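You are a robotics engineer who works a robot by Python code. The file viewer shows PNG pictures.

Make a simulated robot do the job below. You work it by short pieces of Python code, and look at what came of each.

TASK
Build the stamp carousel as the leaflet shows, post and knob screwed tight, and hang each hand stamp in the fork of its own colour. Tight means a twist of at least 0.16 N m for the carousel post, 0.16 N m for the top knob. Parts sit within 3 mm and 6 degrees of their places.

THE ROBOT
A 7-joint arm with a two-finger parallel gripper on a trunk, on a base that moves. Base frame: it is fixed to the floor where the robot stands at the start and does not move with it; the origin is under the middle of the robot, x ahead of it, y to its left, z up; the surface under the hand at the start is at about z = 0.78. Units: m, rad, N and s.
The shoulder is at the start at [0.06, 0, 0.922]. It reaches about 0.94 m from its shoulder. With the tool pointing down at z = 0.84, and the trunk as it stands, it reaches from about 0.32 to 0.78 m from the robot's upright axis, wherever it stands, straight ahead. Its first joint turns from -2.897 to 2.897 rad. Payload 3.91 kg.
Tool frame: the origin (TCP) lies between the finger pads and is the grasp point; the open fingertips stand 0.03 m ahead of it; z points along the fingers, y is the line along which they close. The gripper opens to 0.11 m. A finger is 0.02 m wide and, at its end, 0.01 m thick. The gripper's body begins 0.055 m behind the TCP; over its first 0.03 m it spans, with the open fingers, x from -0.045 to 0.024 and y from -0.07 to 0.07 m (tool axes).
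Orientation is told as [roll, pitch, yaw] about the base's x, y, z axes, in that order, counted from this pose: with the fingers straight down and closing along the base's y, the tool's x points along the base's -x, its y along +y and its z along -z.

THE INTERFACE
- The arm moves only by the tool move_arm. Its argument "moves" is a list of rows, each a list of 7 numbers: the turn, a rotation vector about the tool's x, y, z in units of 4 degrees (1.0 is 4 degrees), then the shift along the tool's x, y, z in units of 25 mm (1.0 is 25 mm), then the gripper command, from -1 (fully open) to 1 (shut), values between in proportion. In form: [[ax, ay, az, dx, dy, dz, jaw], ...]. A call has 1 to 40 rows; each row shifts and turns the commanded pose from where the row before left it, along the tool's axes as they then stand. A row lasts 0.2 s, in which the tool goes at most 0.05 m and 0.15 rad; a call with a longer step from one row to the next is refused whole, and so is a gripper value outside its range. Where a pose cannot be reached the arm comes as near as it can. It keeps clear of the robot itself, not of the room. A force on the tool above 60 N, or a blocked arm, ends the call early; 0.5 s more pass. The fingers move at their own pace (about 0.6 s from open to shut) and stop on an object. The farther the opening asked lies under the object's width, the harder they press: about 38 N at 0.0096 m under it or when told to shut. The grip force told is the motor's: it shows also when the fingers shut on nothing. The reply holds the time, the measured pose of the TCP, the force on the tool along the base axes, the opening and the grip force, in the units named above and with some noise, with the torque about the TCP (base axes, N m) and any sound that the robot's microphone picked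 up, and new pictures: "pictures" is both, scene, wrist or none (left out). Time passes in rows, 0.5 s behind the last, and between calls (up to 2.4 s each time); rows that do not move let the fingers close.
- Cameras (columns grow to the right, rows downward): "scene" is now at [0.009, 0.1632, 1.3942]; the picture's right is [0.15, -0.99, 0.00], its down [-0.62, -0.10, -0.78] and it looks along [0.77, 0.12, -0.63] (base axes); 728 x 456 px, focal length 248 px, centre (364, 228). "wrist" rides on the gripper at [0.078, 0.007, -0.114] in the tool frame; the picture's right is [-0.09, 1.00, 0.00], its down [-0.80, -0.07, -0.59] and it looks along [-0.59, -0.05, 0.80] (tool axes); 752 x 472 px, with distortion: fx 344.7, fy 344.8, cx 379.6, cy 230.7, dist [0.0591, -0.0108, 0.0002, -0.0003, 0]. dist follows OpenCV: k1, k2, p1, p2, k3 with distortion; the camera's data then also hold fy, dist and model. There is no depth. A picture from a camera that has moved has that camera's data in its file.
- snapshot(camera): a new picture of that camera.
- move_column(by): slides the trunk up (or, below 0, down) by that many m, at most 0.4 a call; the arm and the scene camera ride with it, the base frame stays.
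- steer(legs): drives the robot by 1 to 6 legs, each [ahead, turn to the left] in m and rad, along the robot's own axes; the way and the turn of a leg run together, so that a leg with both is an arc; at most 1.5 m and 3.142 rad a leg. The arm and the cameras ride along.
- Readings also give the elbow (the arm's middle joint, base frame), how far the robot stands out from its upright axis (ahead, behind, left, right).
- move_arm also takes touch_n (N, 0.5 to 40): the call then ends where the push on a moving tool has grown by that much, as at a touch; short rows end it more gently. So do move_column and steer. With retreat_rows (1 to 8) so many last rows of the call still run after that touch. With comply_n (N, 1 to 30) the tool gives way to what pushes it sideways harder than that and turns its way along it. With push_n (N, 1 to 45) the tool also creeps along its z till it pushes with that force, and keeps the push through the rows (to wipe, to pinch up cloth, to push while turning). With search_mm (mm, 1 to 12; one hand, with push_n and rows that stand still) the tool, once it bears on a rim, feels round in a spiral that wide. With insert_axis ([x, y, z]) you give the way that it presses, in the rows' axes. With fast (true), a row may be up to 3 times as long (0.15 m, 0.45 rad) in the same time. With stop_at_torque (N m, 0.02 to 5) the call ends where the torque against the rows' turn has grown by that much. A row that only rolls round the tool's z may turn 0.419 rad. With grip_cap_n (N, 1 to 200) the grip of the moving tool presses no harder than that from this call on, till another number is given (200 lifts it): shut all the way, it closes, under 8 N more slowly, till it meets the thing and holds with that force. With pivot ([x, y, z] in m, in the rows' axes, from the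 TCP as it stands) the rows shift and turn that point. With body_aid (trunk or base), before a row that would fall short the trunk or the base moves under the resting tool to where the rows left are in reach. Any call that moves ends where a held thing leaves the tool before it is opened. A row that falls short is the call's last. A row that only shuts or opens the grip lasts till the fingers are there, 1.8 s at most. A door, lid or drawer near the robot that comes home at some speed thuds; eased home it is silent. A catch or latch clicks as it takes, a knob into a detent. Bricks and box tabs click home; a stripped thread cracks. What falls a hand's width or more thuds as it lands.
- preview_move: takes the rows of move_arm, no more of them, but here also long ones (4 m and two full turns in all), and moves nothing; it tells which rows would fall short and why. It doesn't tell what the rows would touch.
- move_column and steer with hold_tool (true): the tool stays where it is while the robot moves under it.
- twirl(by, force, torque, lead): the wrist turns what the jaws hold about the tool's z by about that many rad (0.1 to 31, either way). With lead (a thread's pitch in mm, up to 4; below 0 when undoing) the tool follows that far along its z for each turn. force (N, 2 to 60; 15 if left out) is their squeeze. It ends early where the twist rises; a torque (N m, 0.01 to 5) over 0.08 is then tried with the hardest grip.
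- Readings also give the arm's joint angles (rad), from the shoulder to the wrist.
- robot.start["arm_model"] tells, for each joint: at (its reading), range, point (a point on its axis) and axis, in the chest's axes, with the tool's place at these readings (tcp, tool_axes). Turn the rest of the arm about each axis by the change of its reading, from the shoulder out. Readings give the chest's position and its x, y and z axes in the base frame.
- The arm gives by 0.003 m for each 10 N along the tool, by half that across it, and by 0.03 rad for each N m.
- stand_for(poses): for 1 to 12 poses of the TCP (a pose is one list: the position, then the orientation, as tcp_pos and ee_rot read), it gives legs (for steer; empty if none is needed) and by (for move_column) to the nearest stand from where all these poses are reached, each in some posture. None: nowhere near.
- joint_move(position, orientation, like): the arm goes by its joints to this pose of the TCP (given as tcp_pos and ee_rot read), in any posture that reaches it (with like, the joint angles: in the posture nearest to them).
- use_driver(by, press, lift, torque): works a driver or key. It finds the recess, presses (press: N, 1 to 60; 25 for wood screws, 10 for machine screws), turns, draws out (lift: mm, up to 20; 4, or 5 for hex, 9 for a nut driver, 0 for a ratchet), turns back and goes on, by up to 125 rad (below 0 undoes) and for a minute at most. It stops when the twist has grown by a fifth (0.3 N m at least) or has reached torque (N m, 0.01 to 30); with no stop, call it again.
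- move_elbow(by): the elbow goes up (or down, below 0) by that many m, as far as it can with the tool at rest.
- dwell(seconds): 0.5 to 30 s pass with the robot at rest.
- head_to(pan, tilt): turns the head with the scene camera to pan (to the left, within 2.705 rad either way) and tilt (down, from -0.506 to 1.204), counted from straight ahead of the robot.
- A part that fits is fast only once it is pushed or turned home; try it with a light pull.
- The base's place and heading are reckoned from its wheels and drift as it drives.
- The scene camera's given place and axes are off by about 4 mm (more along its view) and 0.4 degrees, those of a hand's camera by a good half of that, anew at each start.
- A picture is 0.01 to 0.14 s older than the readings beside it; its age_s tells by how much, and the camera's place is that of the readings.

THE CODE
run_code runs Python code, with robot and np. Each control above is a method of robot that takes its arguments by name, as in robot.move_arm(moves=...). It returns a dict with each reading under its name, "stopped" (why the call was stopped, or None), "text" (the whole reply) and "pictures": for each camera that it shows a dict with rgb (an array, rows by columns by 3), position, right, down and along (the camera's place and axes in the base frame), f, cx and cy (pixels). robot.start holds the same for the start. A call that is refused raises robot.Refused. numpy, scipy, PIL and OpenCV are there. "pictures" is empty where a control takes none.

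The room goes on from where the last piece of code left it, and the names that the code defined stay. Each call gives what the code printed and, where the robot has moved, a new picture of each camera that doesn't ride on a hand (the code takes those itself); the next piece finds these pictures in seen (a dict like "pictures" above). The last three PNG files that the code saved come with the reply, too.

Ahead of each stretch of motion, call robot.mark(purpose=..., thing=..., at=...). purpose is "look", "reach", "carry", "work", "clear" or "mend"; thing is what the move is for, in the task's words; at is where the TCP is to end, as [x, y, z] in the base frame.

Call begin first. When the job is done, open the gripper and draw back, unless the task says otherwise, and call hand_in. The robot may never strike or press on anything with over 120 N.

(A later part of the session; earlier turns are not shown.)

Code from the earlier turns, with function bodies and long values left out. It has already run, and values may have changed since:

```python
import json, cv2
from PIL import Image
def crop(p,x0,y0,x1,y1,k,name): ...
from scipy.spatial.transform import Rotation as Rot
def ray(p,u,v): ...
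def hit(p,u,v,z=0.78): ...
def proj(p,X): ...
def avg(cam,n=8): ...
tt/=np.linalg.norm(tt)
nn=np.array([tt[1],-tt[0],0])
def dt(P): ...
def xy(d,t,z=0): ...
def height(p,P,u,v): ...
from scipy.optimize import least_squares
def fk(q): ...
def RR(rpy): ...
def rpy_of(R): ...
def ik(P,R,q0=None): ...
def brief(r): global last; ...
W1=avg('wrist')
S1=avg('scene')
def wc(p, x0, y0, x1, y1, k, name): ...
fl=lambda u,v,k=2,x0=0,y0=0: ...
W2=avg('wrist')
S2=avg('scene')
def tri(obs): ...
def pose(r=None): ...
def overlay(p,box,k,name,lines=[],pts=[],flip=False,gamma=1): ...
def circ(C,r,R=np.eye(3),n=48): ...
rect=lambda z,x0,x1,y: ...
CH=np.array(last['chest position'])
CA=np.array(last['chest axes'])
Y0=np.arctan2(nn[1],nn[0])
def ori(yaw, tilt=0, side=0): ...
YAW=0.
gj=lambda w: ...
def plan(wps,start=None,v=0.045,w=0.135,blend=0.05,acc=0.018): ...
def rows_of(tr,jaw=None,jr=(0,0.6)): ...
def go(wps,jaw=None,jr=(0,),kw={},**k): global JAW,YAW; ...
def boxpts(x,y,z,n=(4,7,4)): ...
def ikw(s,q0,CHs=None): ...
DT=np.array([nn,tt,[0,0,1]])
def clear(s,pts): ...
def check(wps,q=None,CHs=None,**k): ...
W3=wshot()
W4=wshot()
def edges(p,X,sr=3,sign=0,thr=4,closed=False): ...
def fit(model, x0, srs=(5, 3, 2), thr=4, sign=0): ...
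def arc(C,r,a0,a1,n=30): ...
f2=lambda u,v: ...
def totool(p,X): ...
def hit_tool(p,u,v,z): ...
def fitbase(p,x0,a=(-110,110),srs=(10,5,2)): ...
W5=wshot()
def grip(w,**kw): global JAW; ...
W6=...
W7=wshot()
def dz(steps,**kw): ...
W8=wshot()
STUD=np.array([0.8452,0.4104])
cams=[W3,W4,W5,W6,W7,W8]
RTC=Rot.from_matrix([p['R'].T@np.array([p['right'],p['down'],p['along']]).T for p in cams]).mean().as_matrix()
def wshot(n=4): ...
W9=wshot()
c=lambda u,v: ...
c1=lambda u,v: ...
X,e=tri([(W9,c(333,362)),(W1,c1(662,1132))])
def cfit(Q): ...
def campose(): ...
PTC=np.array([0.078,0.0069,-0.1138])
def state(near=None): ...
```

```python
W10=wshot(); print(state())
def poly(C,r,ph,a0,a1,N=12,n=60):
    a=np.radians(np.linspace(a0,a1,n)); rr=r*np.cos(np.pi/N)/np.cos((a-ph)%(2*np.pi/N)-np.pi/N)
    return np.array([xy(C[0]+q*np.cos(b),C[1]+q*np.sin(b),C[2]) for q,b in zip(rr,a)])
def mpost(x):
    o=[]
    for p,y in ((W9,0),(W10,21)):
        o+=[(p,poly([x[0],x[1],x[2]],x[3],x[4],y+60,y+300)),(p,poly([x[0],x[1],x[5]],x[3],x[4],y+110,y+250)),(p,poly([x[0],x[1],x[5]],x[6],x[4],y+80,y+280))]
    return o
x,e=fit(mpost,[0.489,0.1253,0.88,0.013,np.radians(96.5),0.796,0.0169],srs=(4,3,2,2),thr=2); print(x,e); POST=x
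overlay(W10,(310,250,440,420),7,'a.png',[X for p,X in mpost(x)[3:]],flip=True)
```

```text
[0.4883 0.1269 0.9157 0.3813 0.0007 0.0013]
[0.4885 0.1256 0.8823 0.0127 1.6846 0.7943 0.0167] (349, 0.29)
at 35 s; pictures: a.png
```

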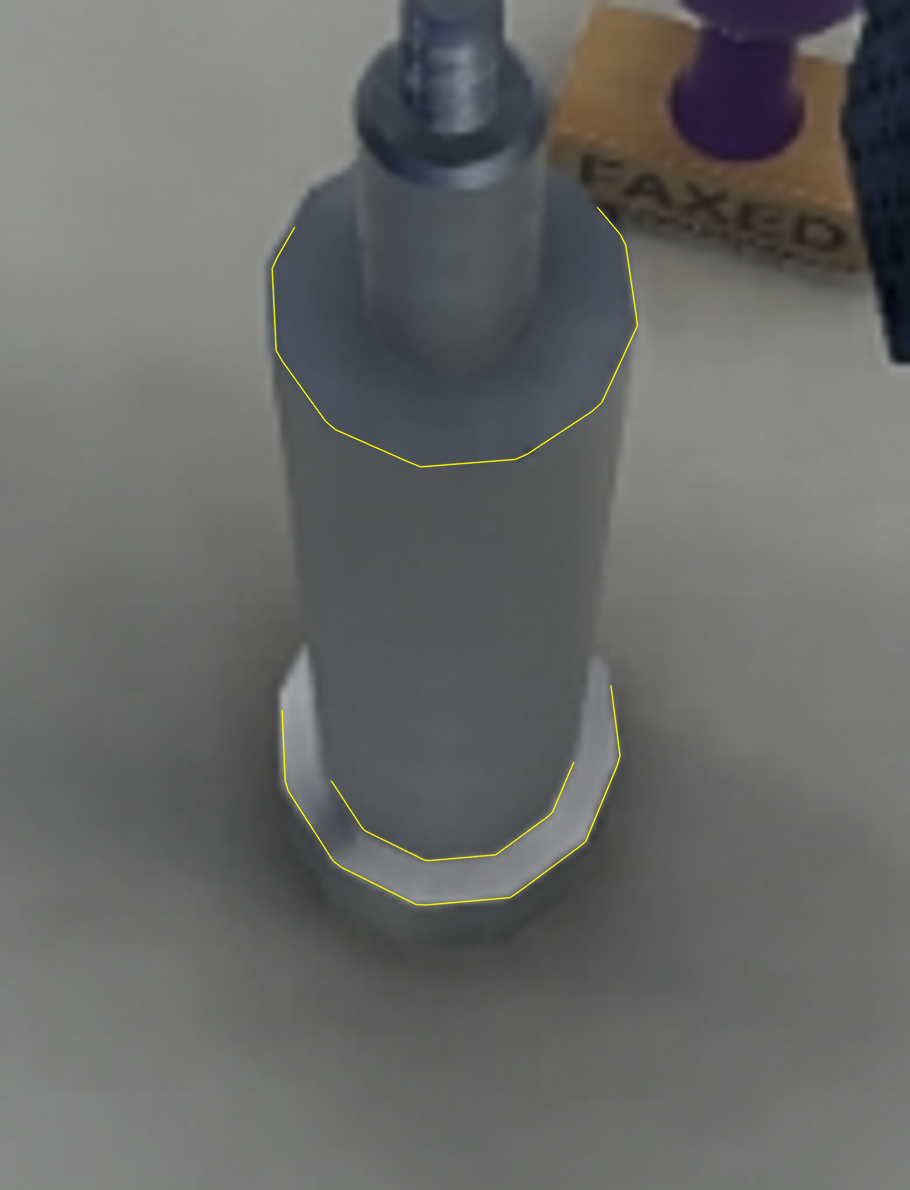

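```python
BIAS=np.array([0.0006,0.0004,0])
def tgt(P,yaw,tilt=0,side=0,off=(0,0,0)):
    # state that puts tool point off (plus the camera's bias) at P
    return np.r_[np.array(P)-DT@ori(yaw,tilt,side)@(BIAS+np.array(off)),yaw,tilt,side]
go([tgt([0.4885,0.1257,0.882],0.378)],acc=0.006)
W11=wshot()
def mp1(p,y,zs=0.8823,zf=0.7943):
    return lambda x:[(p,poly([x[0],x[1],zs],0.0128,x[4],y+60,y+300)),(p,poly([x[2],x[3],zf],0.0128,x[4],y+110,y+250)),(p,poly([x[2],x[3],zf],0.0168,x[4],y+80,y+280))]
m=mp1(W11,21); x,e=fit(m,[0.4885,0.1256,0.4885,0.1256,1.68],thr=2); print(x,e,totool(W11,xy(x[0],x[1],0.8823)),totool(W11,xy(x[2],x[3],0.7943)))
overlay(W11,(290,195,460,400),5,'a.png',[X for p,X in m(x)],flip=True)
```

```text
t 36.3 tcp [ 0.5045 -0.0059  0.8829] rot [0.002 0.    0.121] F [-0.6, 0.3, -0.1] T [-0.02, 0.0, -0.01] w 0.0598 ff 0.0 stop None
   q [0.956, 0.567, -0.024, 2.363, 0.068, 0.213, -1.403] base [0.325, 0.3327, -0.241] chest [0.3259, 0.3337, 1.1221]
   rows 5 state [0.4882 0.1245 0.8823 0.3801 0.002  0.0016] err [-0.0011 -0.0011  0.0003  0.0021  0.002   0.0016]
    ["joints allow a turn about the tool's z of: [5.585, -2.793]"]
[0.4871 0.1259 0.4875 0.1261 1.6778] (176, 0.11) [0.0005 0.0017 0.    ] [0.0002 0.0016 0.088 ]
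at 36 s; pictures: scene, a.png
```

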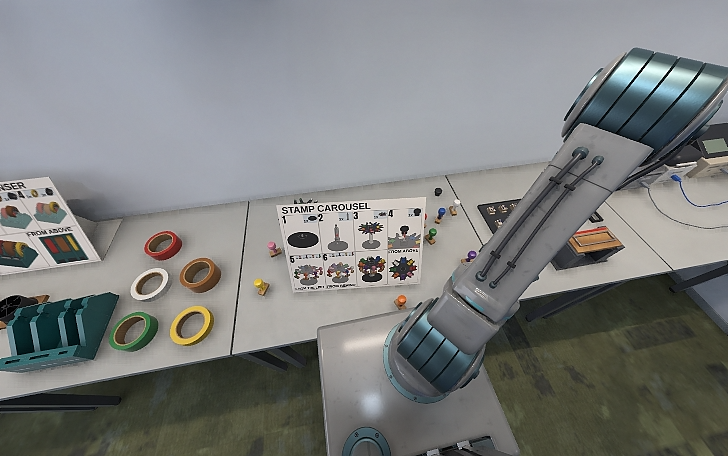

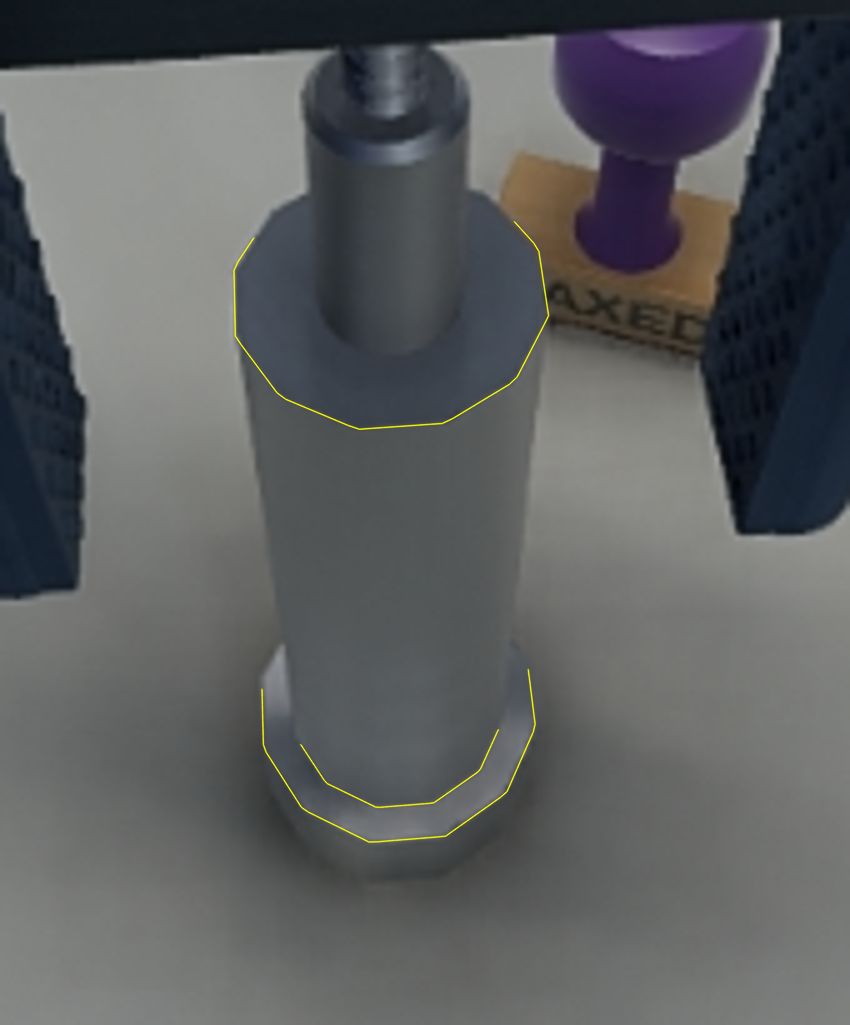

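```python
JAW=0
r=brief(robot.move_arm(moves=[[0,0,0,0,0.0012/0.025,0,gj(0.034)],[0,0,0,0,0,0,1]]))
W12=wshot()
def tpoly(p,C,r,ph,a0,a1,N=12,n=60):
    a=np.radians(np.linspace(a0,a1,n)); rr=r*np.cos(np.pi/N)/np.cos((a-ph)%(2*np.pi/N)-np.pi/N)
    return p['T']+np.c_[C[0]+rr*np.cos(a),C[1]+rr*np.sin(a),np.full(n,C[2])]@p['R'].T
def heldpost(p,x0=[0.0005,0.0004,0.0003,0.0004,0.26,0.0]):
    m=lambda x:[(p,tpoly(p,[x[0],x[1],x[5]],0.0128,x[4],-70,70)),(p,tpoly(p,[x[2],x[3],x[5]+0.088],0.0128,x[4],-70,70)),(p,tpoly(p,[x[2],x[3],x[5]+0.088],0.0168,x[4],-100,100))]
    m5=lambda x:m(np.r_[x,x0[5]])
    x,e=fit(m5,x0[:5],thr=2); print('held post',x,e); return x,[X for _,X in m5(x)]
x,L=heldpost(W12); overlay(W12,(290,195,460,400),5,'a.png',L,flip=True)
s=state()
wp=[(s[0],s[1],1.03,0.38),(0.62,0.14,1.06,1.1),(0.83,0.19,1.05,2.0),(0.8452,0.4104,1.0,2.6),(0.8452,0.4104,0.94,2.6)]
q,tr=check(wp,blend=[0.05,0.1,0.1,0.04]); print(tr)
print(robot.preview_move(moves=rows_of(tr))['text'])
```

```text
t 37.0 tcp [ 0.5036 -0.0045  0.8833] rot [0.002 0.    0.121] F [0.2, -0.7, -0.3] T [-0.03, -0.02, -0.01] w 0.0254 ff 37.7 stop None
   q [0.953, 0.567, -0.024, 2.367, 0.068, 0.209, -1.401] base [0.325, 0.3327, -0.241] chest [0.3259, 0.3338, 1.1221]
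held post [0.0007 0.0007 0.0005 0.0007 0.264 ] (179, 0.1)
n 23 min hand-leaflet, arm-leaflet, wall, -ikerr [ 0.092   0.1209  0.059  -0.    ] at [19 23 22  2] q end [ 0.01  0.75 -0.    1.63 -0.    0.76 -2.59] q7 -2.59 -1.34
[[0.4881 0.1249 0.8825 0.3804 0.0025 0.0002]
 [0.4881 0.1249 0.895  0.3804 0.0023 0.0002]
 [0.4881 0.1249 0.9253 0.3803 0.0018 0.0002]
 [0.4881 0.1249 0.9698 0.3802 0.001  0.0001]
 [0.4956 0.1257 1.0132 0.4206 0.0003 0.    ]
 [0.5199 0.1285 1.0354 0.5534 0.     0.    ]
 [0.5444 0.1313 1.0428 0.687  0.     0.    ]
 [0.5691 0.1343 1.0481 0.8207 0.     0.    ]
 [0.5951 0.1382 1.0521 0.9543 0.     0.    ]
 [0.6223 0.1429 1.0547 1.088  0.     0.    ]
 [0.6508 0.1484 1.0561 1.2216 0.     0.    ]
 [0.6803 0.1547 1.0564 1.3552 0.     0.    ]
 [0.7108 0.1616 1.0557 1.4889 0.     0.    ]
 [0.7418 0.1692 1.0541 1.6225 0.     0.    ]
 [0.7705 0.1803 1.0518 1.7562 0.     0.    ]
 [0.7956 0.1969 1.0482 1.8898 0.     0.    ]
 [0.8162 0.2202 1.043  2.0234 0.     0.    ]
 [0.8307 0.2526 1.0358 2.1571 0.     0.    ]
 [0.8372 0.2945 1.0263 2.2846 0.     0.    ]
 [0.8402 0.3379 1.0164 2.4026 0.     0.    ]
 [0.8432 0.3811 1.0061 2.5203 0.     0.    ]
 [0.8452 0.41   0.9756 2.599  0.     0.    ]
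 [0.8452 0.4104 0.9489 2.6    0.     0.    ]
 [0.8452 0.4104 0.94   2.6    0.     0.    ]]
every row is in reach
at 37 s; pictures: scene, a.png
```

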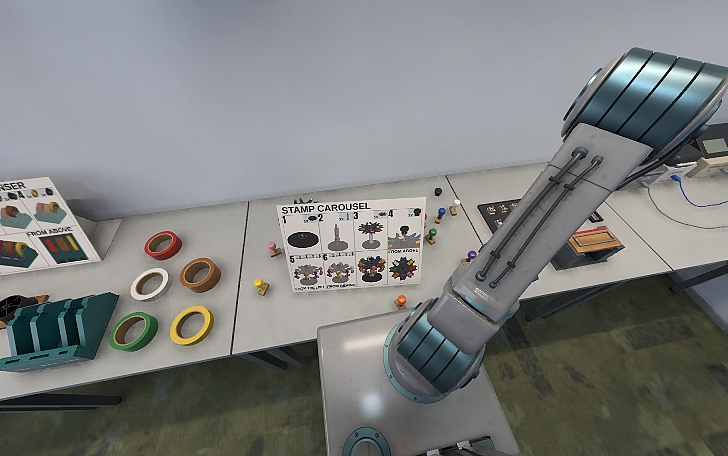

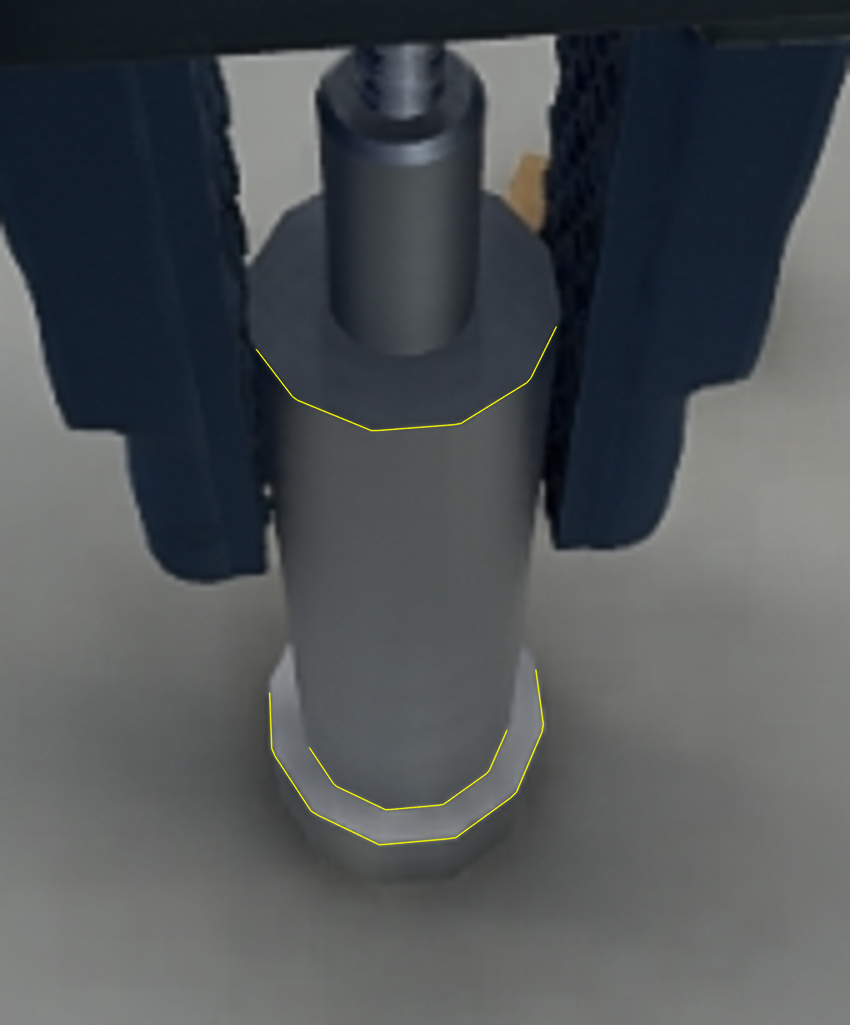

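```python
robot.mark(purpose='carry',thing='carousel post',at=list(xy(*STUD,0.917)))
wp[-1]=(0.8455,0.4104,0.932,2.6)
go(wp,blend=[0.05,0.1,0.1,0.04],acc=0.011)
```

```text
t 42.5 tcp [0.9223 0.1801 0.9319] rot [-0.002 -0.009  2.335] F [-0.2, -0.3, -1.1] T [-0.02, -0.01, 0.0] w 0.0254 ff 38.1 stop None
   q [0.302, 0.817, 0.421, 1.621, -0.422, 0.799, -2.276] base [0.325, 0.3327, -0.241] chest [0.326, 0.3338, 1.1221]
   rows 25 state [ 0.8455  0.409   0.9311  2.5918  0.0068 -0.002 ] err [ 0.     -0.0014 -0.0009 -0.0082  0.0068 -0.002 ]
    ["joints allow a turn about the tool's z of: [6.283, -1.222]"]
at 42 s; pictures: scene
```

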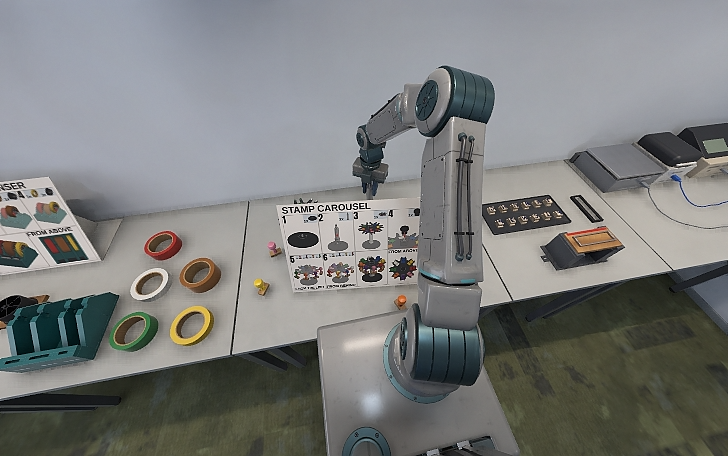

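```python
W13=wshot(); print(state())
xp,L=heldpost(W13)
def fitbase2(p,x0,yaw):
    y=np.degrees(yaw)
    m=lambda x:[(p,arc([x[0],x[1],0.785],x[2],y+35,y+130,50)),(p,arc([x[0],x[1],0.785],x[2],y-130,y-35,50)),(p,arc([x[0],x[1],0.783],x[2],y+140,y+220,40))]
    x,e=fit(m,[*x0[:2],0.0697],srs=(8,4,2)); print('base',x,e); return x,[X for _,X in m(x)]
xb,L2=fitbase2(W13,STUD,2.6)
print('stud in tool',totool(W13,xy(xb[0],xb[1],0.815)))
overlay(W13,(230,195,520,472),4,'a.png',L+L2,flip=True)
```

```text
[ 0.8455  0.409   0.9311  2.5918  0.0068 -0.002 ]
held post [0.0006 0.0007 0.0005 0.0007 0.2598] (180, 0.1)
base [0.8391 0.4107 0.0695] (120, 0.1)
stud in tool [-0.0056  0.0022  0.1162]
at 42 s; pictures: a.png
```

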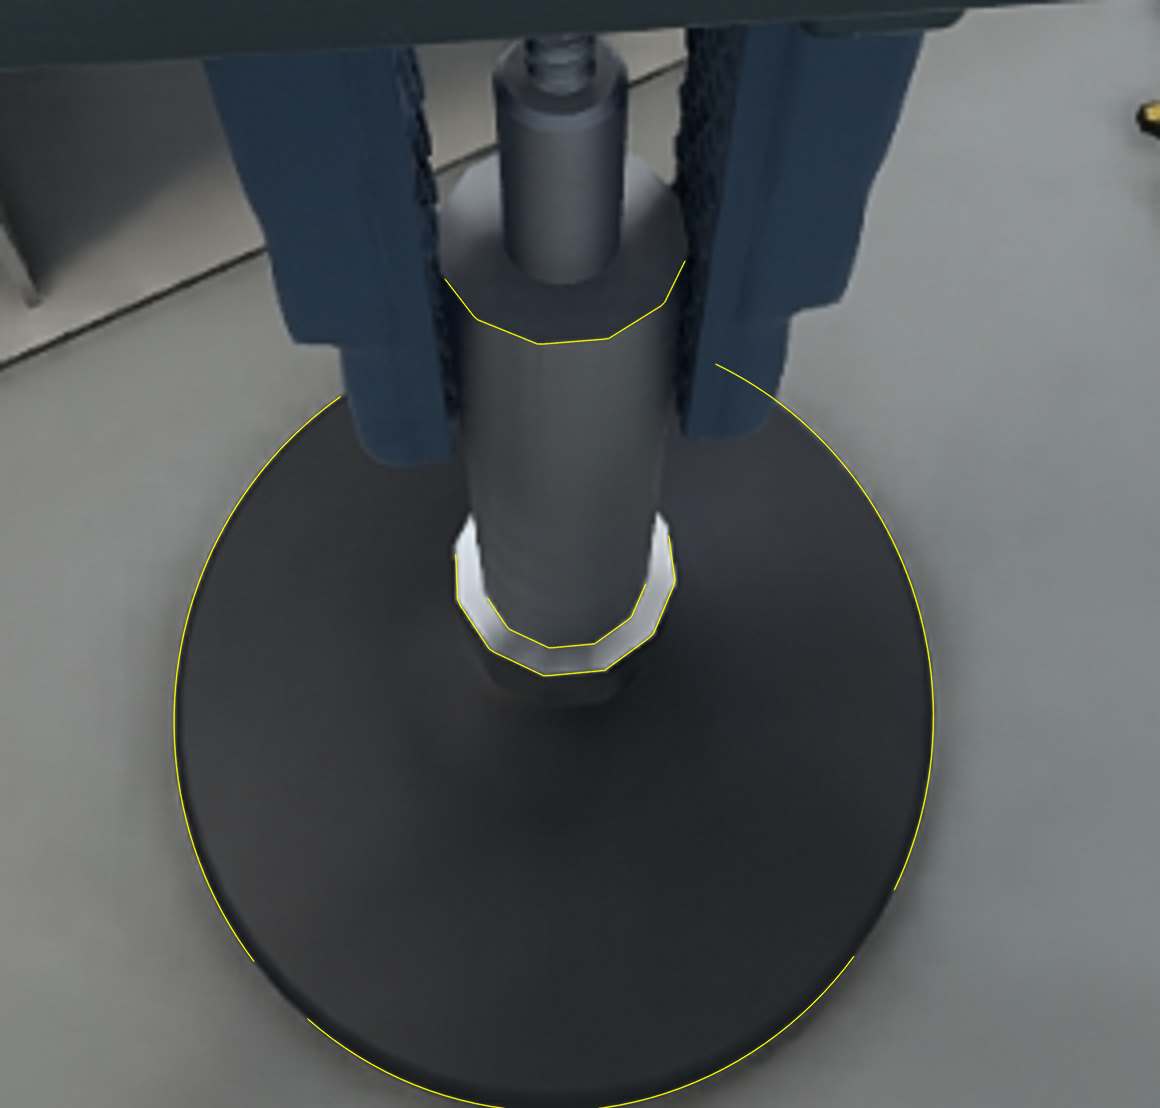

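```python
def ortho(p,d0,d1,t0,t1,z,res=0.0005):
    D,Tt=np.meshgrid(np.arange(d1,d0,-res),np.arange(t1,t0,-res),indexing='ij')
    X=D[...,None]*nn+Tt[...,None]*tt+np.array([0,0,z]); q=proj(p,X.reshape(-1,3)).reshape(*D.shape,2).astype(np.float32)
    return cv2.remap(p['rgb'],q[...,0],q[...,1],cv2.INTER_CUBIC)
Image.fromarray(np.hstack([ortho(p,0.70,0.98,0.54,0.72,0.786,0.0004) for p in (W3,W8,W13)])).save('a.png')
wc(W13,0,150,752,472,2,'b.png')
print(CH+fk(np.array(last['joint angles']))[0]@CA,last['tcp_pos'])
```

```text
[0.9233 0.1805 0.9322] [0.9223, 0.1801, 0.9319]
at 42 s; pictures: a.png, b.png
```

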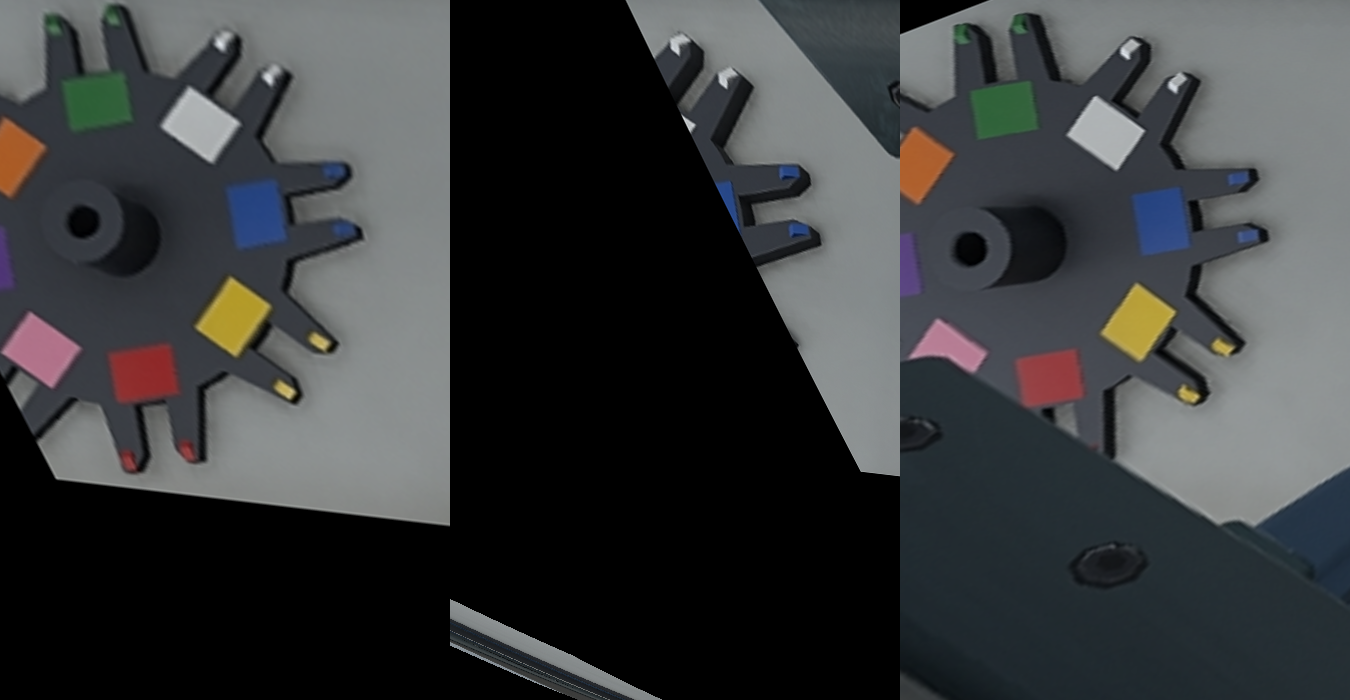

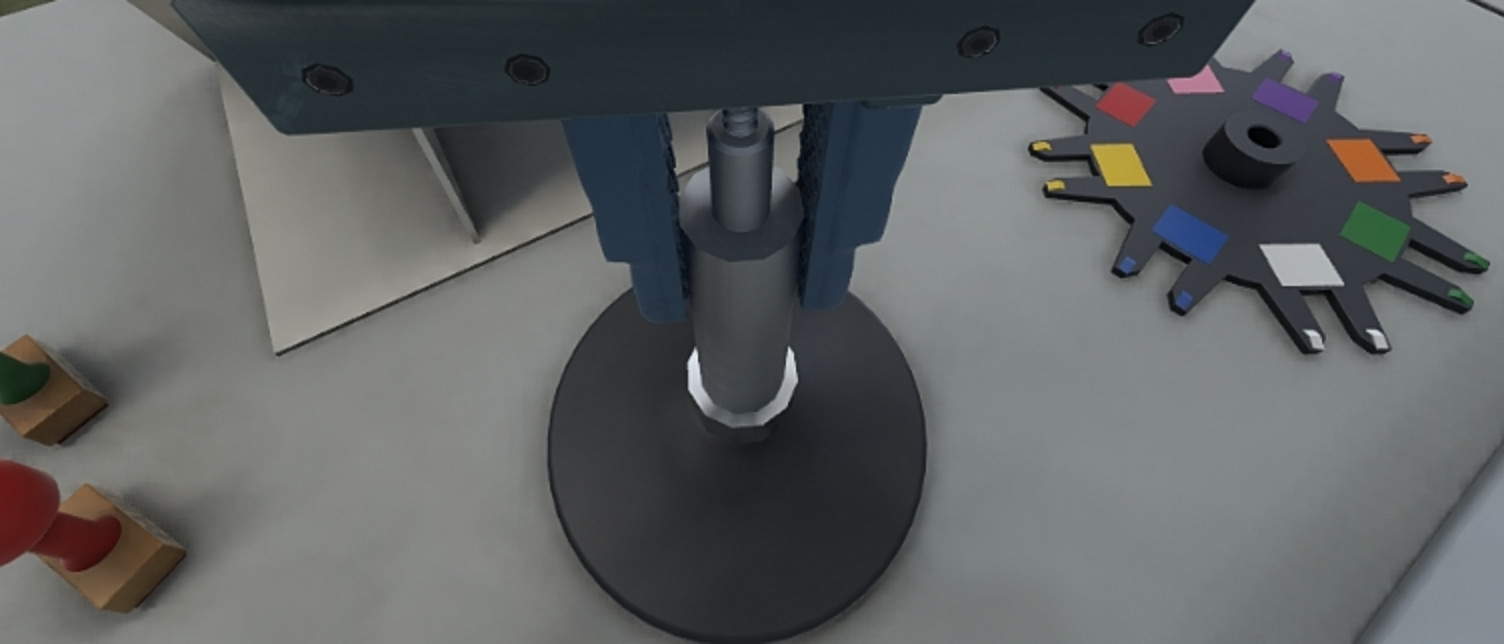

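```python
go([tgt([xb[0],xb[1],0.819],2.6,off=(-0.0001,0.0003,0.1025))],acc=0.004)
```

```text
t 43.4 tcp [0.9185 0.1842 0.9221] rot [0.006 0.006 2.342] F [-0.5, -0.1, -1.7] T [-0.01, 0.04, -0.01] w 0.0254 ff 38.0 stop None
   q [0.29, 0.815, 0.407, 1.656, -0.442, 0.761, -2.257] base [0.325, 0.3327, -0.241] chest [0.326, 0.334, 1.1221]
   rows 4 state [ 0.8397  0.4117  0.922   2.6016 -0.0041  0.0034] err [ 0.0006  0.0002  0.0005  0.0016 -0.0041  0.0034]
    ["joints allow a turn about the tool's z of: [6.283, -1.222]"]
at 43 s; pictures: scene
```

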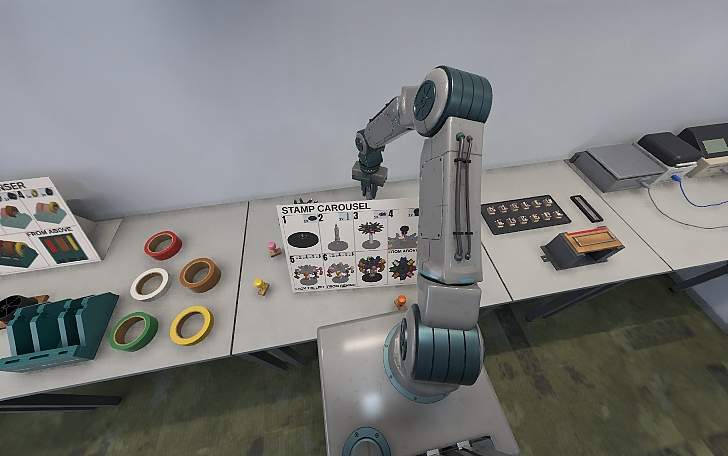

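```python
W14=wshot(); print(state())
xp,L=heldpost(W14); xb,L2=fitbase2(W14,xb,2.6)
print('stud in tool',totool(W14,xy(xb[0],xb[1],0.815)))
```

```text
[ 0.8397  0.4117  0.922   2.6016 -0.0041  0.0034]
held post [0.0006 0.0007 0.0005 0.0007 0.263 ] (179, 0.1)
base [0.8396 0.4107 0.0694] (111, 0.1)
stud in tool [0.     0.0005 0.107 ]
at 43 s; pictures: none, as the robot has not moved
```

```python
r=brief(robot.move_arm(moves=[[0,0,0,-0.0004/0.025,-0.0002/0.025,0.003/0.025,1]]+[[0,0,0,0,0,0.002/0.025,1]]*6,touch_n=4)); print(r['text']); print(state())
```

```text
t 45.1 tcp [0.9177 0.1839 0.914 ] rot [0.002 0.004 2.343] F [1.1, -1.7, -2.1] T [0.09, 0.04, -0.03] w 0.0254 ff 38.2 stop stopped in row 6: the force on the tool changed by as much as was asked; the commanded pose now lies on the row's line, as far along as the tool got
   q [0.288, 0.833, 0.403, 1.653, -0.445, 0.749, -2.255] base [0.325, 0.3326, -0.241] chest [0.3263, 0.3337, 1.122]
clock: 45.1
tcp_pos: [0.9177, 0.1839, 0.914]
ee_rot: [0.002, 0.004, 2.343]
wrist_force: [1.1, -1.7, -2.1]
wrist_torque: [0.09, 0.04, -0.03]
width: 0.0254
finger_force: 38.2
joint angles: [0.288, 0.833, 0.403, 1.653, -0.445, 0.749, -2.255]
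elbow: [0.6526, 0.1783, 1.3517]
joints allow a turn about the tool's z of: [6.283, -1.222]
trunk travel left (down, up): [-0.567, 0.043]
robot x, y, heading: [0.325, 0.3326, -0.241]
stands out: [0.7, 0.25, 0.258, 0.258]
chest position: [0.3263, 0.3337, 1.122]
chest axes: [[0.9712, -0.2384, -0.0005], [0.2384, 0.9712, 0.0001], [0.0004, -0.0002, 1.0]]
head pan, tilt: [-0.201, 0.949]
stopped in row 6: the force on the tool changed by as much as was asked; the commanded pose now lies on the row's line, as far along as the tool got
[ 0.8405  0.4117  0.9132  2.6007 -0.0022  0.0017]
at 45 s; pictures: scene
```

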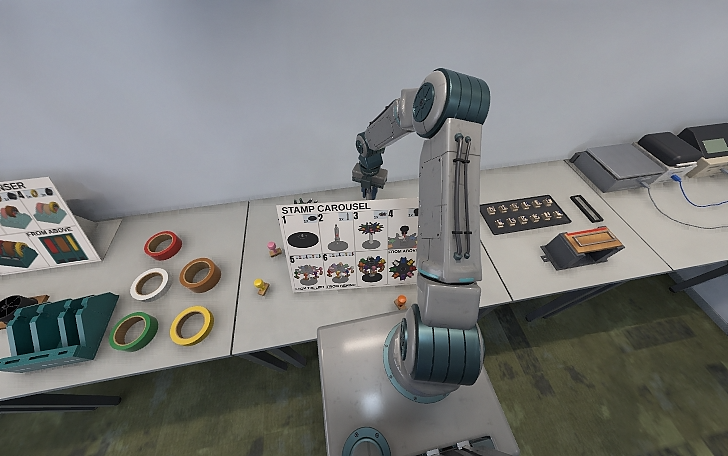

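```python
print('gusset foot',dt(hit(W13,*f2(478,241),0.783)),'foot corner',dt(hit(W13,*f2(277,353),0.783)))
robot.mark(purpose='work',thing='carousel post',at=list(xy(0.8405,0.411,0.904)))
def turn(a,push=5,tq=0.12,n=None):
    global YAW
    n=n or int(np.ceil(abs(a)/0.4)); y0=YAW
    r=brief(robot.move_arm(moves=[[0,0,a/n/np.radians(4),0,0,0,gj(JAW)]]*n,push_n=push,stop_at_torque=tq))
    YAW=y0-a/2; s=state(); YAW=s[3]; print('   state',s,[l for l in r['text'].split('\n') if l.split(':')[0] not in robot.start]); return r
r=turn(4.8)
```

```text
gusset foot [0.7085 0.3647 0.783 ] foot corner [0.7105 0.2822 0.783 ]
t 48.3 tcp [0.9192 0.1828 0.9135] rot [ 0.001 -0.001 -2.458] F [1.8, -4.5, 1.5] T [-0.07, 0.06, 0.02] w 0.0254 ff 38.6 stop None
   q [-0.456, 0.922, -0.689, 1.651, 0.742, 0.846, 1.665] base [0.3249, 0.3327, -0.241] chest [0.3261, 0.3334, 1.1221]
   state [ 0.8399  0.4097  0.9137 -2.1978  0.0015 -0.0006] ["joints allow a turn about the tool's z of: [1.571, -5.934]"]
at 48 s; pictures: scene
```

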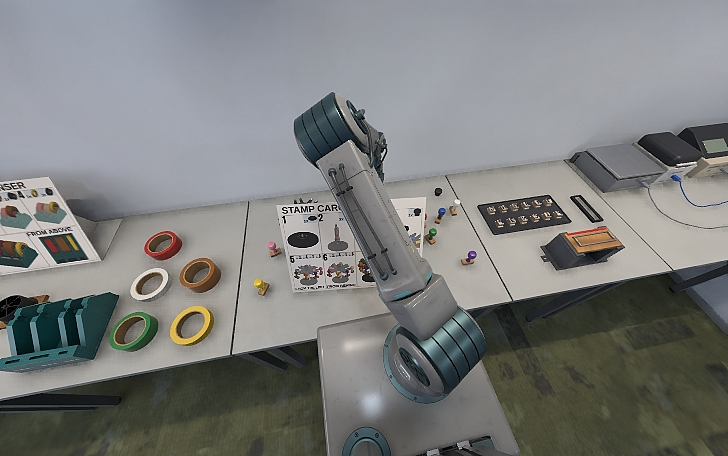

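```python
W15=wshot(); print(state())
xp,L=heldpost(W15); xb,L2=fitbase2(W15,xb,YAW)
print('stud in tool',totool(W15,xy(xb[0],xb[1],0.815)))
overlay(W15,(230,195,520,472),3,'a.png',L+L2,flip=True)
wc(W15,0,150,752,472,2,'b.png')
```

```text
[ 0.8399  0.4097  0.9137 -2.1978  0.0015 -0.0006]
held post [0.0007 0.0007 0.0004 0.0008 0.2676] (179, 0.1)
base [0.8398 0.4084 0.0698] (113, 0.09)
stud in tool [-0.001   0.0007  0.0987]
at 48 s; pictures: a.png, b.png
```

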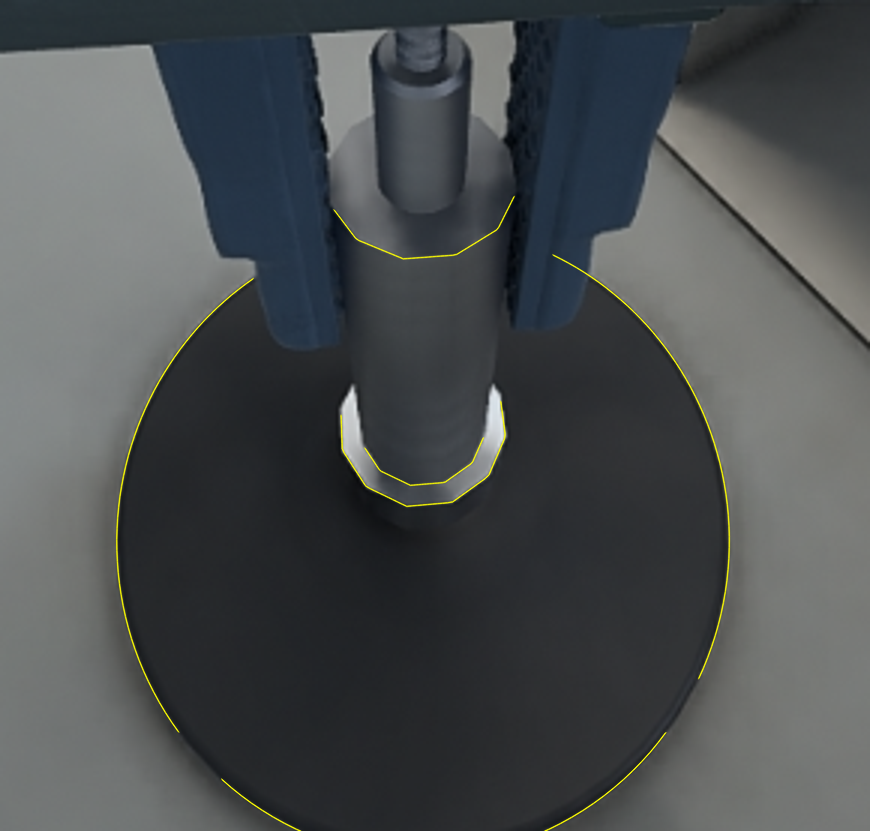

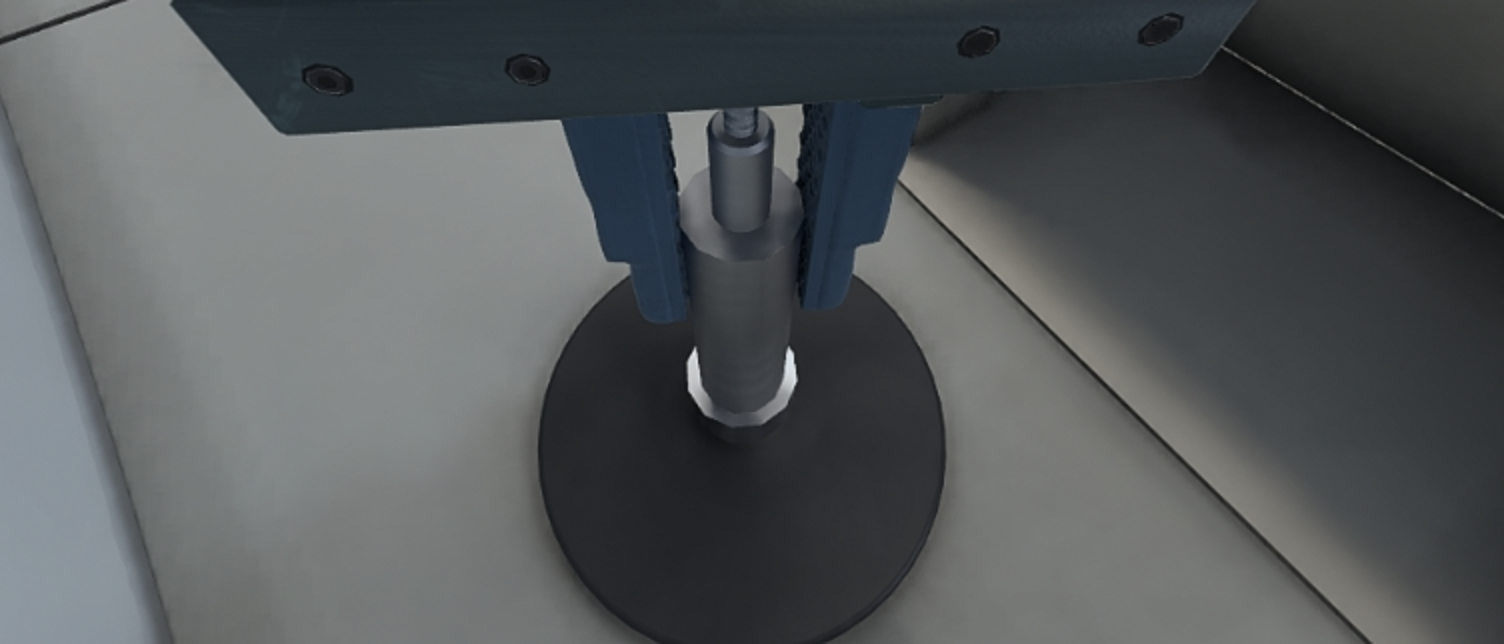

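```python
def extra(r): print([l for l in r['text'].split('\n') if l.split(':')[0] not in robot.start])
r=brief(robot.twirl(by=31,force=15,torque=0.24,lead=1.25)); extra(r); print(state())
```

```text
t 101.5 tcp [0.9198 0.1826 0.9091] rot [ 0.001 -0.011 -0.558] F [-0.8, -0.3, -0.7] T [0.01, 0.0, -0.01] w 0.0404 ff 0.1 stop the twist at the wrist rose to the torque asked for
   q [-0.047, 0.803, -0.077, 1.653, 0.082, 0.679, 0.246] base [0.325, 0.3327, -0.241] chest [0.326, 0.3339, 1.1221]
['mean force: [0.11, 0.05, 0.26]', 'fingers rolled: 20.089', 'strokes: 9']
[ 0.8422  0.41    0.9072 -0.3002  0.0128 -0.0019]
at 101 s; pictures: scene
```

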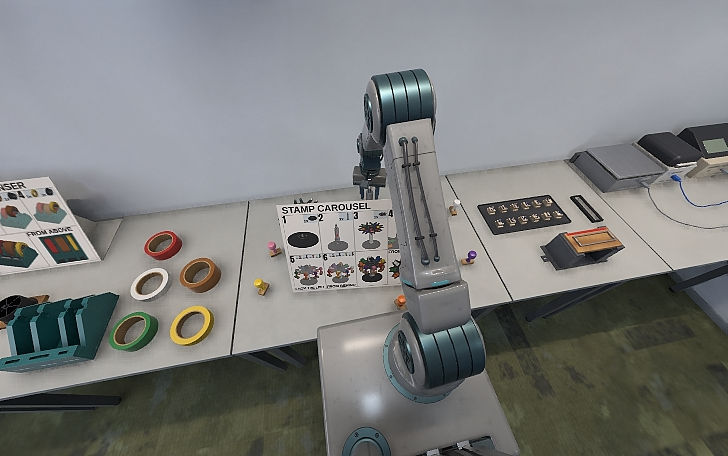

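```python
YAW=-0.3; JAW=0.04
W16=wshot(); print(state())
xb,L2=fitbase2(W16,xb,YAW)
y=np.degrees(YAW)
m=lambda x:[(W16,poly([x[0],x[1],x[2]],0.0128,x[3],y+60,y+300)),(W16,poly([x[0],x[1],x[2]-0.088],0.0128,x[3],y+110,y+250)),(W16,poly([x[0],x[1],x[2]-0.088],0.0168,x[3],y+80,y+280))]
best=sorted([fit(m,[xb[0],xb[1],z,ph],thr=2,srs=(8,5,3,2)) for ph in (0,0.17,0.35) for z in (0.903,0.908)],key=lambda o:o[1][1]); print(best[:3]); x=best[0][0]
overlay(W16,(280,195,470,420),5,'a.png',[X for _,X in m(x)]+L2,flip=True,gamma=0.6)
overlay(W16,(320,310,430,400),10,'b.png',flip=True,gamma=0.45)
overlay(W15,(320,310,430,400),10,'c.png',flip=True,gamma=0.45)
```

```text
[ 0.8422  0.41    0.9072 -0.3002  0.0128 -0.0019]
base [0.8434 0.4101 0.0693] (101, 0.1)
[(array([ 0.8429,  0.4102,  0.9071, -0.1247]), (180, 0.1)), (array([0.8429, 0.4102, 0.9071, 0.399 ]), (180, 0.1)), (array([0.8429, 0.4102, 0.9071, 0.3987]), (180, 0.1))]
at 101 s; pictures: a.png, b.png, c.png
```

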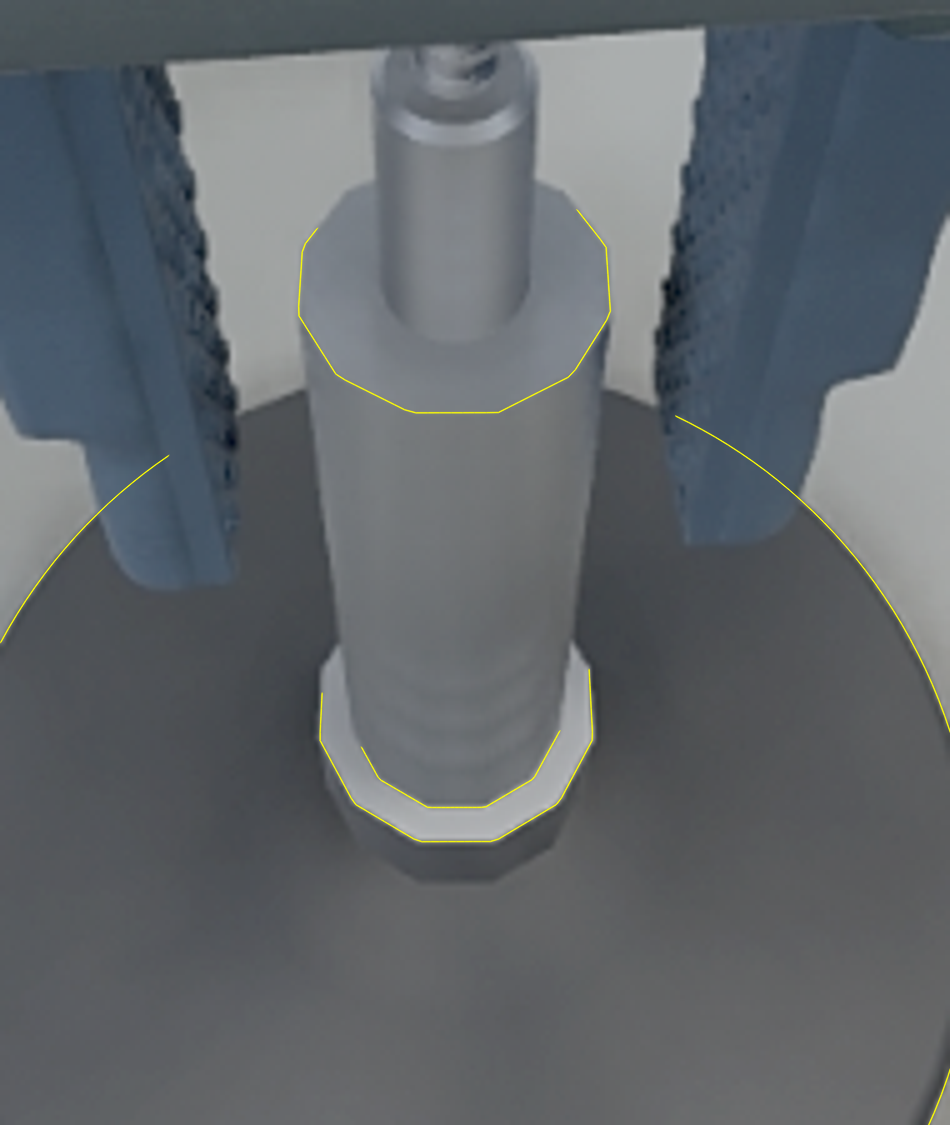

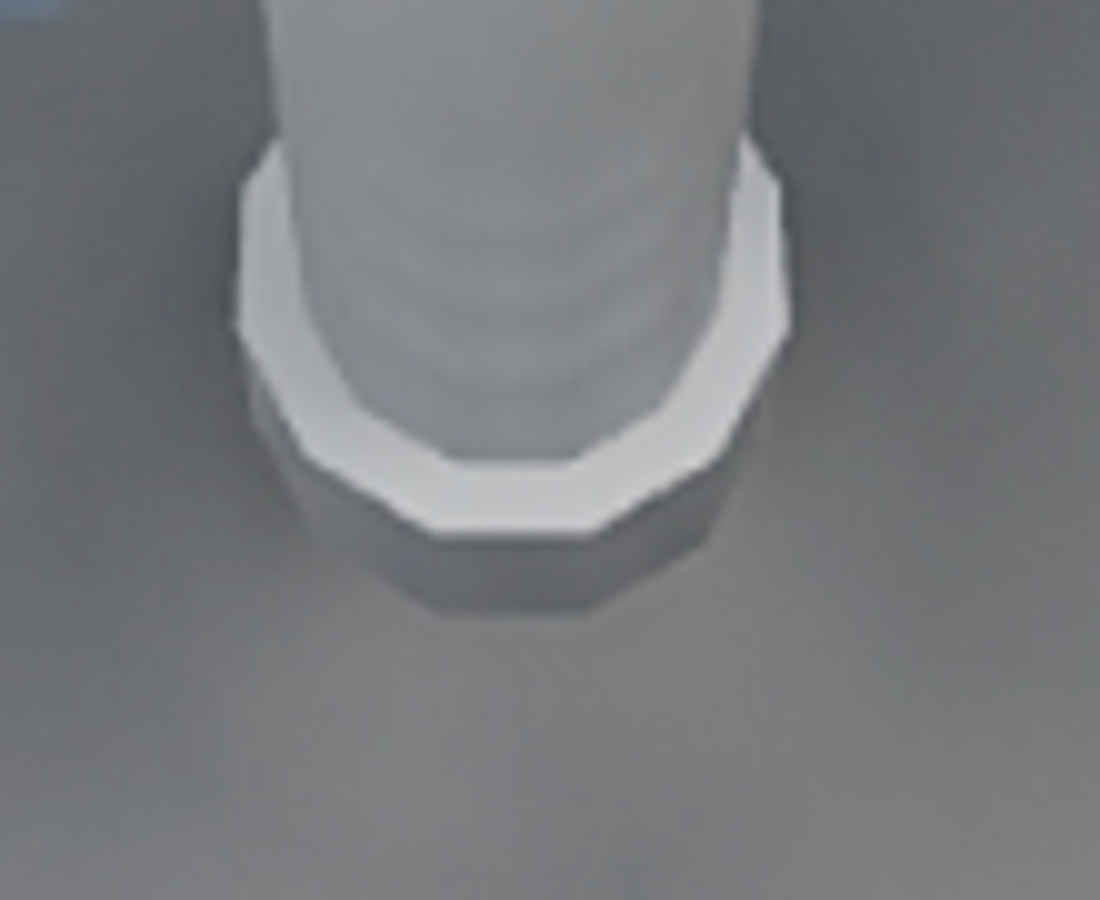

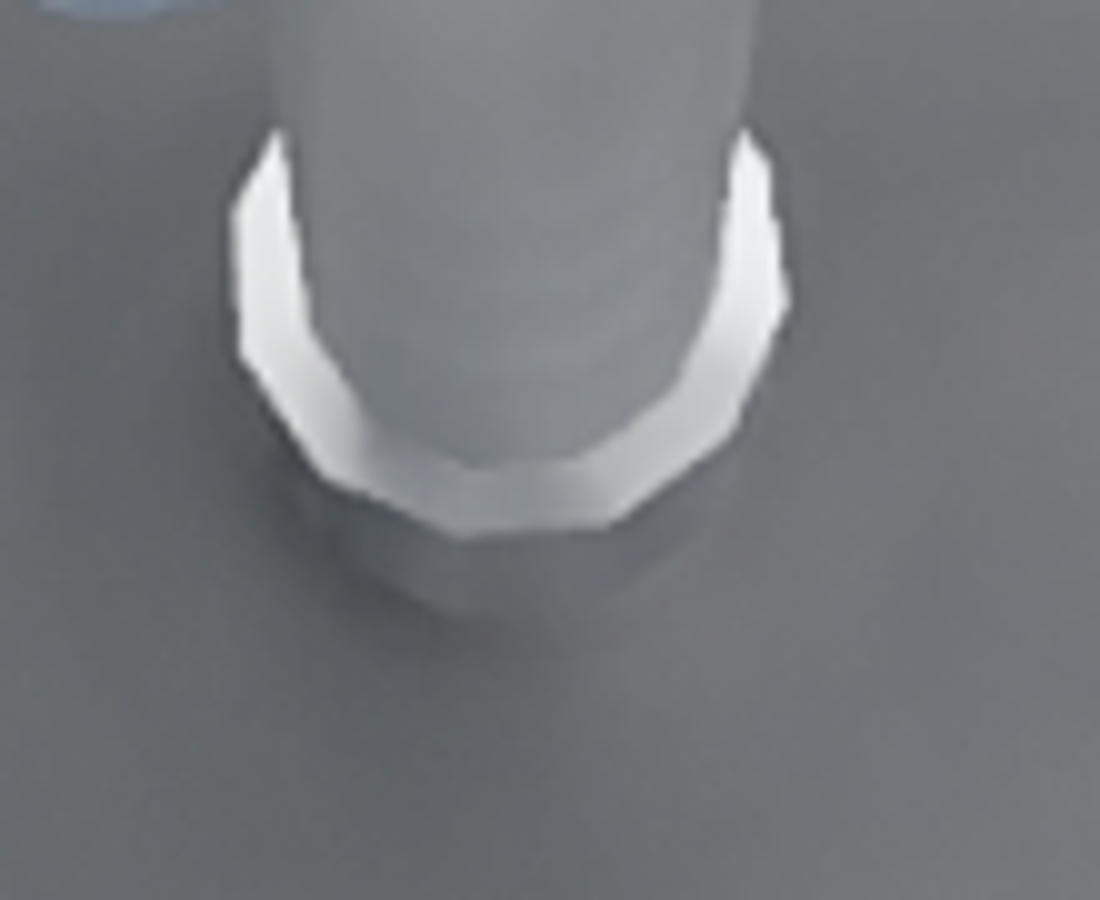

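```python
def rim(p,x0,yaw):
    y=np.degrees(yaw)
    m=lambda x:[(p,arc(x,0.0697,y+30,y+105,70)),(p,arc(x,0.0697,y-105,y-30,70))]
    return fit(m,[*x0[:2],0.785],srs=(6,3,2))
for p,x0 in ((W8,[0.845,0.41]),(W4,[0.9157,0.2737])):
    b,e=rim(p,x0,0); z,e2=fit(lambda z:[(p,arc([b[0],b[1],z[0]],0.00395,140,220,20))],[0.802],srs=(4,2)); 
    z2,e3=fit(lambda z:[(p,arc([b[0],b[1],z[0]],z[1],0,360,40))],[0.816,0.003],srs=(2,2))
    print(b,e,'stud root over rim',z-b[2],e2,'top',z2[0]-b[2],z2[1])
for p,yw,z0 in ((W16,-0.3,0.804),(W15,-2.198,0.81),(W14,2.6,0.819)):
    b,e=rim(p,[0.841,0.41],yw); y=np.degrees(yw)
    z,e2=fit(lambda z:[(p,arc([b[0],b[1],z[0]],0.0163,y+170,y+190,20))],[z0+0.015],srs=(3,2),thr=1)
    z2,e3=fit(lambda z:[(p,arc([b[0],b[1],z[0]],0.0163,y+170,y+190,20))],[z0],srs=(2.5,2),thr=0.3)
    print(b,e,'flange top over rim',z-b[2],'foot',z2-b[2],e3)
```

```text
[0.8459 0.4105 0.7841] (93, 0.1) stud root over rim [0.0165] (20, 0.11) top 0.029756854946794586 0.003316709421147557
[0.9159 0.2738 0.7847] (128, 0.1) stud root over rim [0.017] (20, 0.09) top 0.030820627861305572 0.0030585731884351236
[0.844  0.4098 0.7837] (108, 0.1) flange top over rim [0.0322] foot [0.0162] (20, 0.13)
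[0.8397 0.4083 0.7851] (125, 0.1) flange top over rim [0.0359] foot [0.0196] (20, 0.25)
[0.8393 0.411  0.7838] (124, 0.1) flange top over rim [0.0475] foot [0.0314] (20, 0.16)
at 101 s; pictures: none, as the robot has not moved
```

```python
AXC=np.array([0.842,0.410])
c9=lambda u,v:fl(u,v,12,330,255); c10=lambda u,v:fl(u,v,7,310,250)
print(dt(tri([(W9,c9(240,497)),(W10,c10(595,5))])[0]))
for z in (0.792,0.794,0.796):
    Q=np.array([dt(hit(W9,*c9(*v),z)) for v in [(240,497),(702,470),(724,682),(243,712)]]); print(z,Q.mean(0),np.linalg.norm(Q-np.roll(Q,1,0),axis=1))
ims=[overlay(p,b,7,None,flip=True,gamma=0.7) for p,b in ((W10,(375,205,455,305)),(W11,(375,185,455,285)))]
Image.fromarray(np.hstack(ims)).save('a.png')
Image.fromarray(np.hstack([ortho(p,0.52,0.82,0.68,0.88,0.793,0.0005) for p in (S1,S2)])).save('b.png')
Image.fromarray(np.hstack([ortho(p,0.52,0.88,0.02,0.30,0.793,0.0005) for p in (W1,W2)])).save('c.png')
```

```text
[0.5784 0.1334 0.79  ]
0.792 [0.5675 0.1137 0.792 ] [0.0194 0.0391 0.0193 0.0393]
0.794 [0.5665 0.1138 0.794 ] [0.0192 0.0388 0.0192 0.0391]
0.796 [0.5656 0.1139 0.796 ] [0.0191 0.0386 0.019  0.0388]
at 101 s; pictures: a.png, b.png, c.png
```

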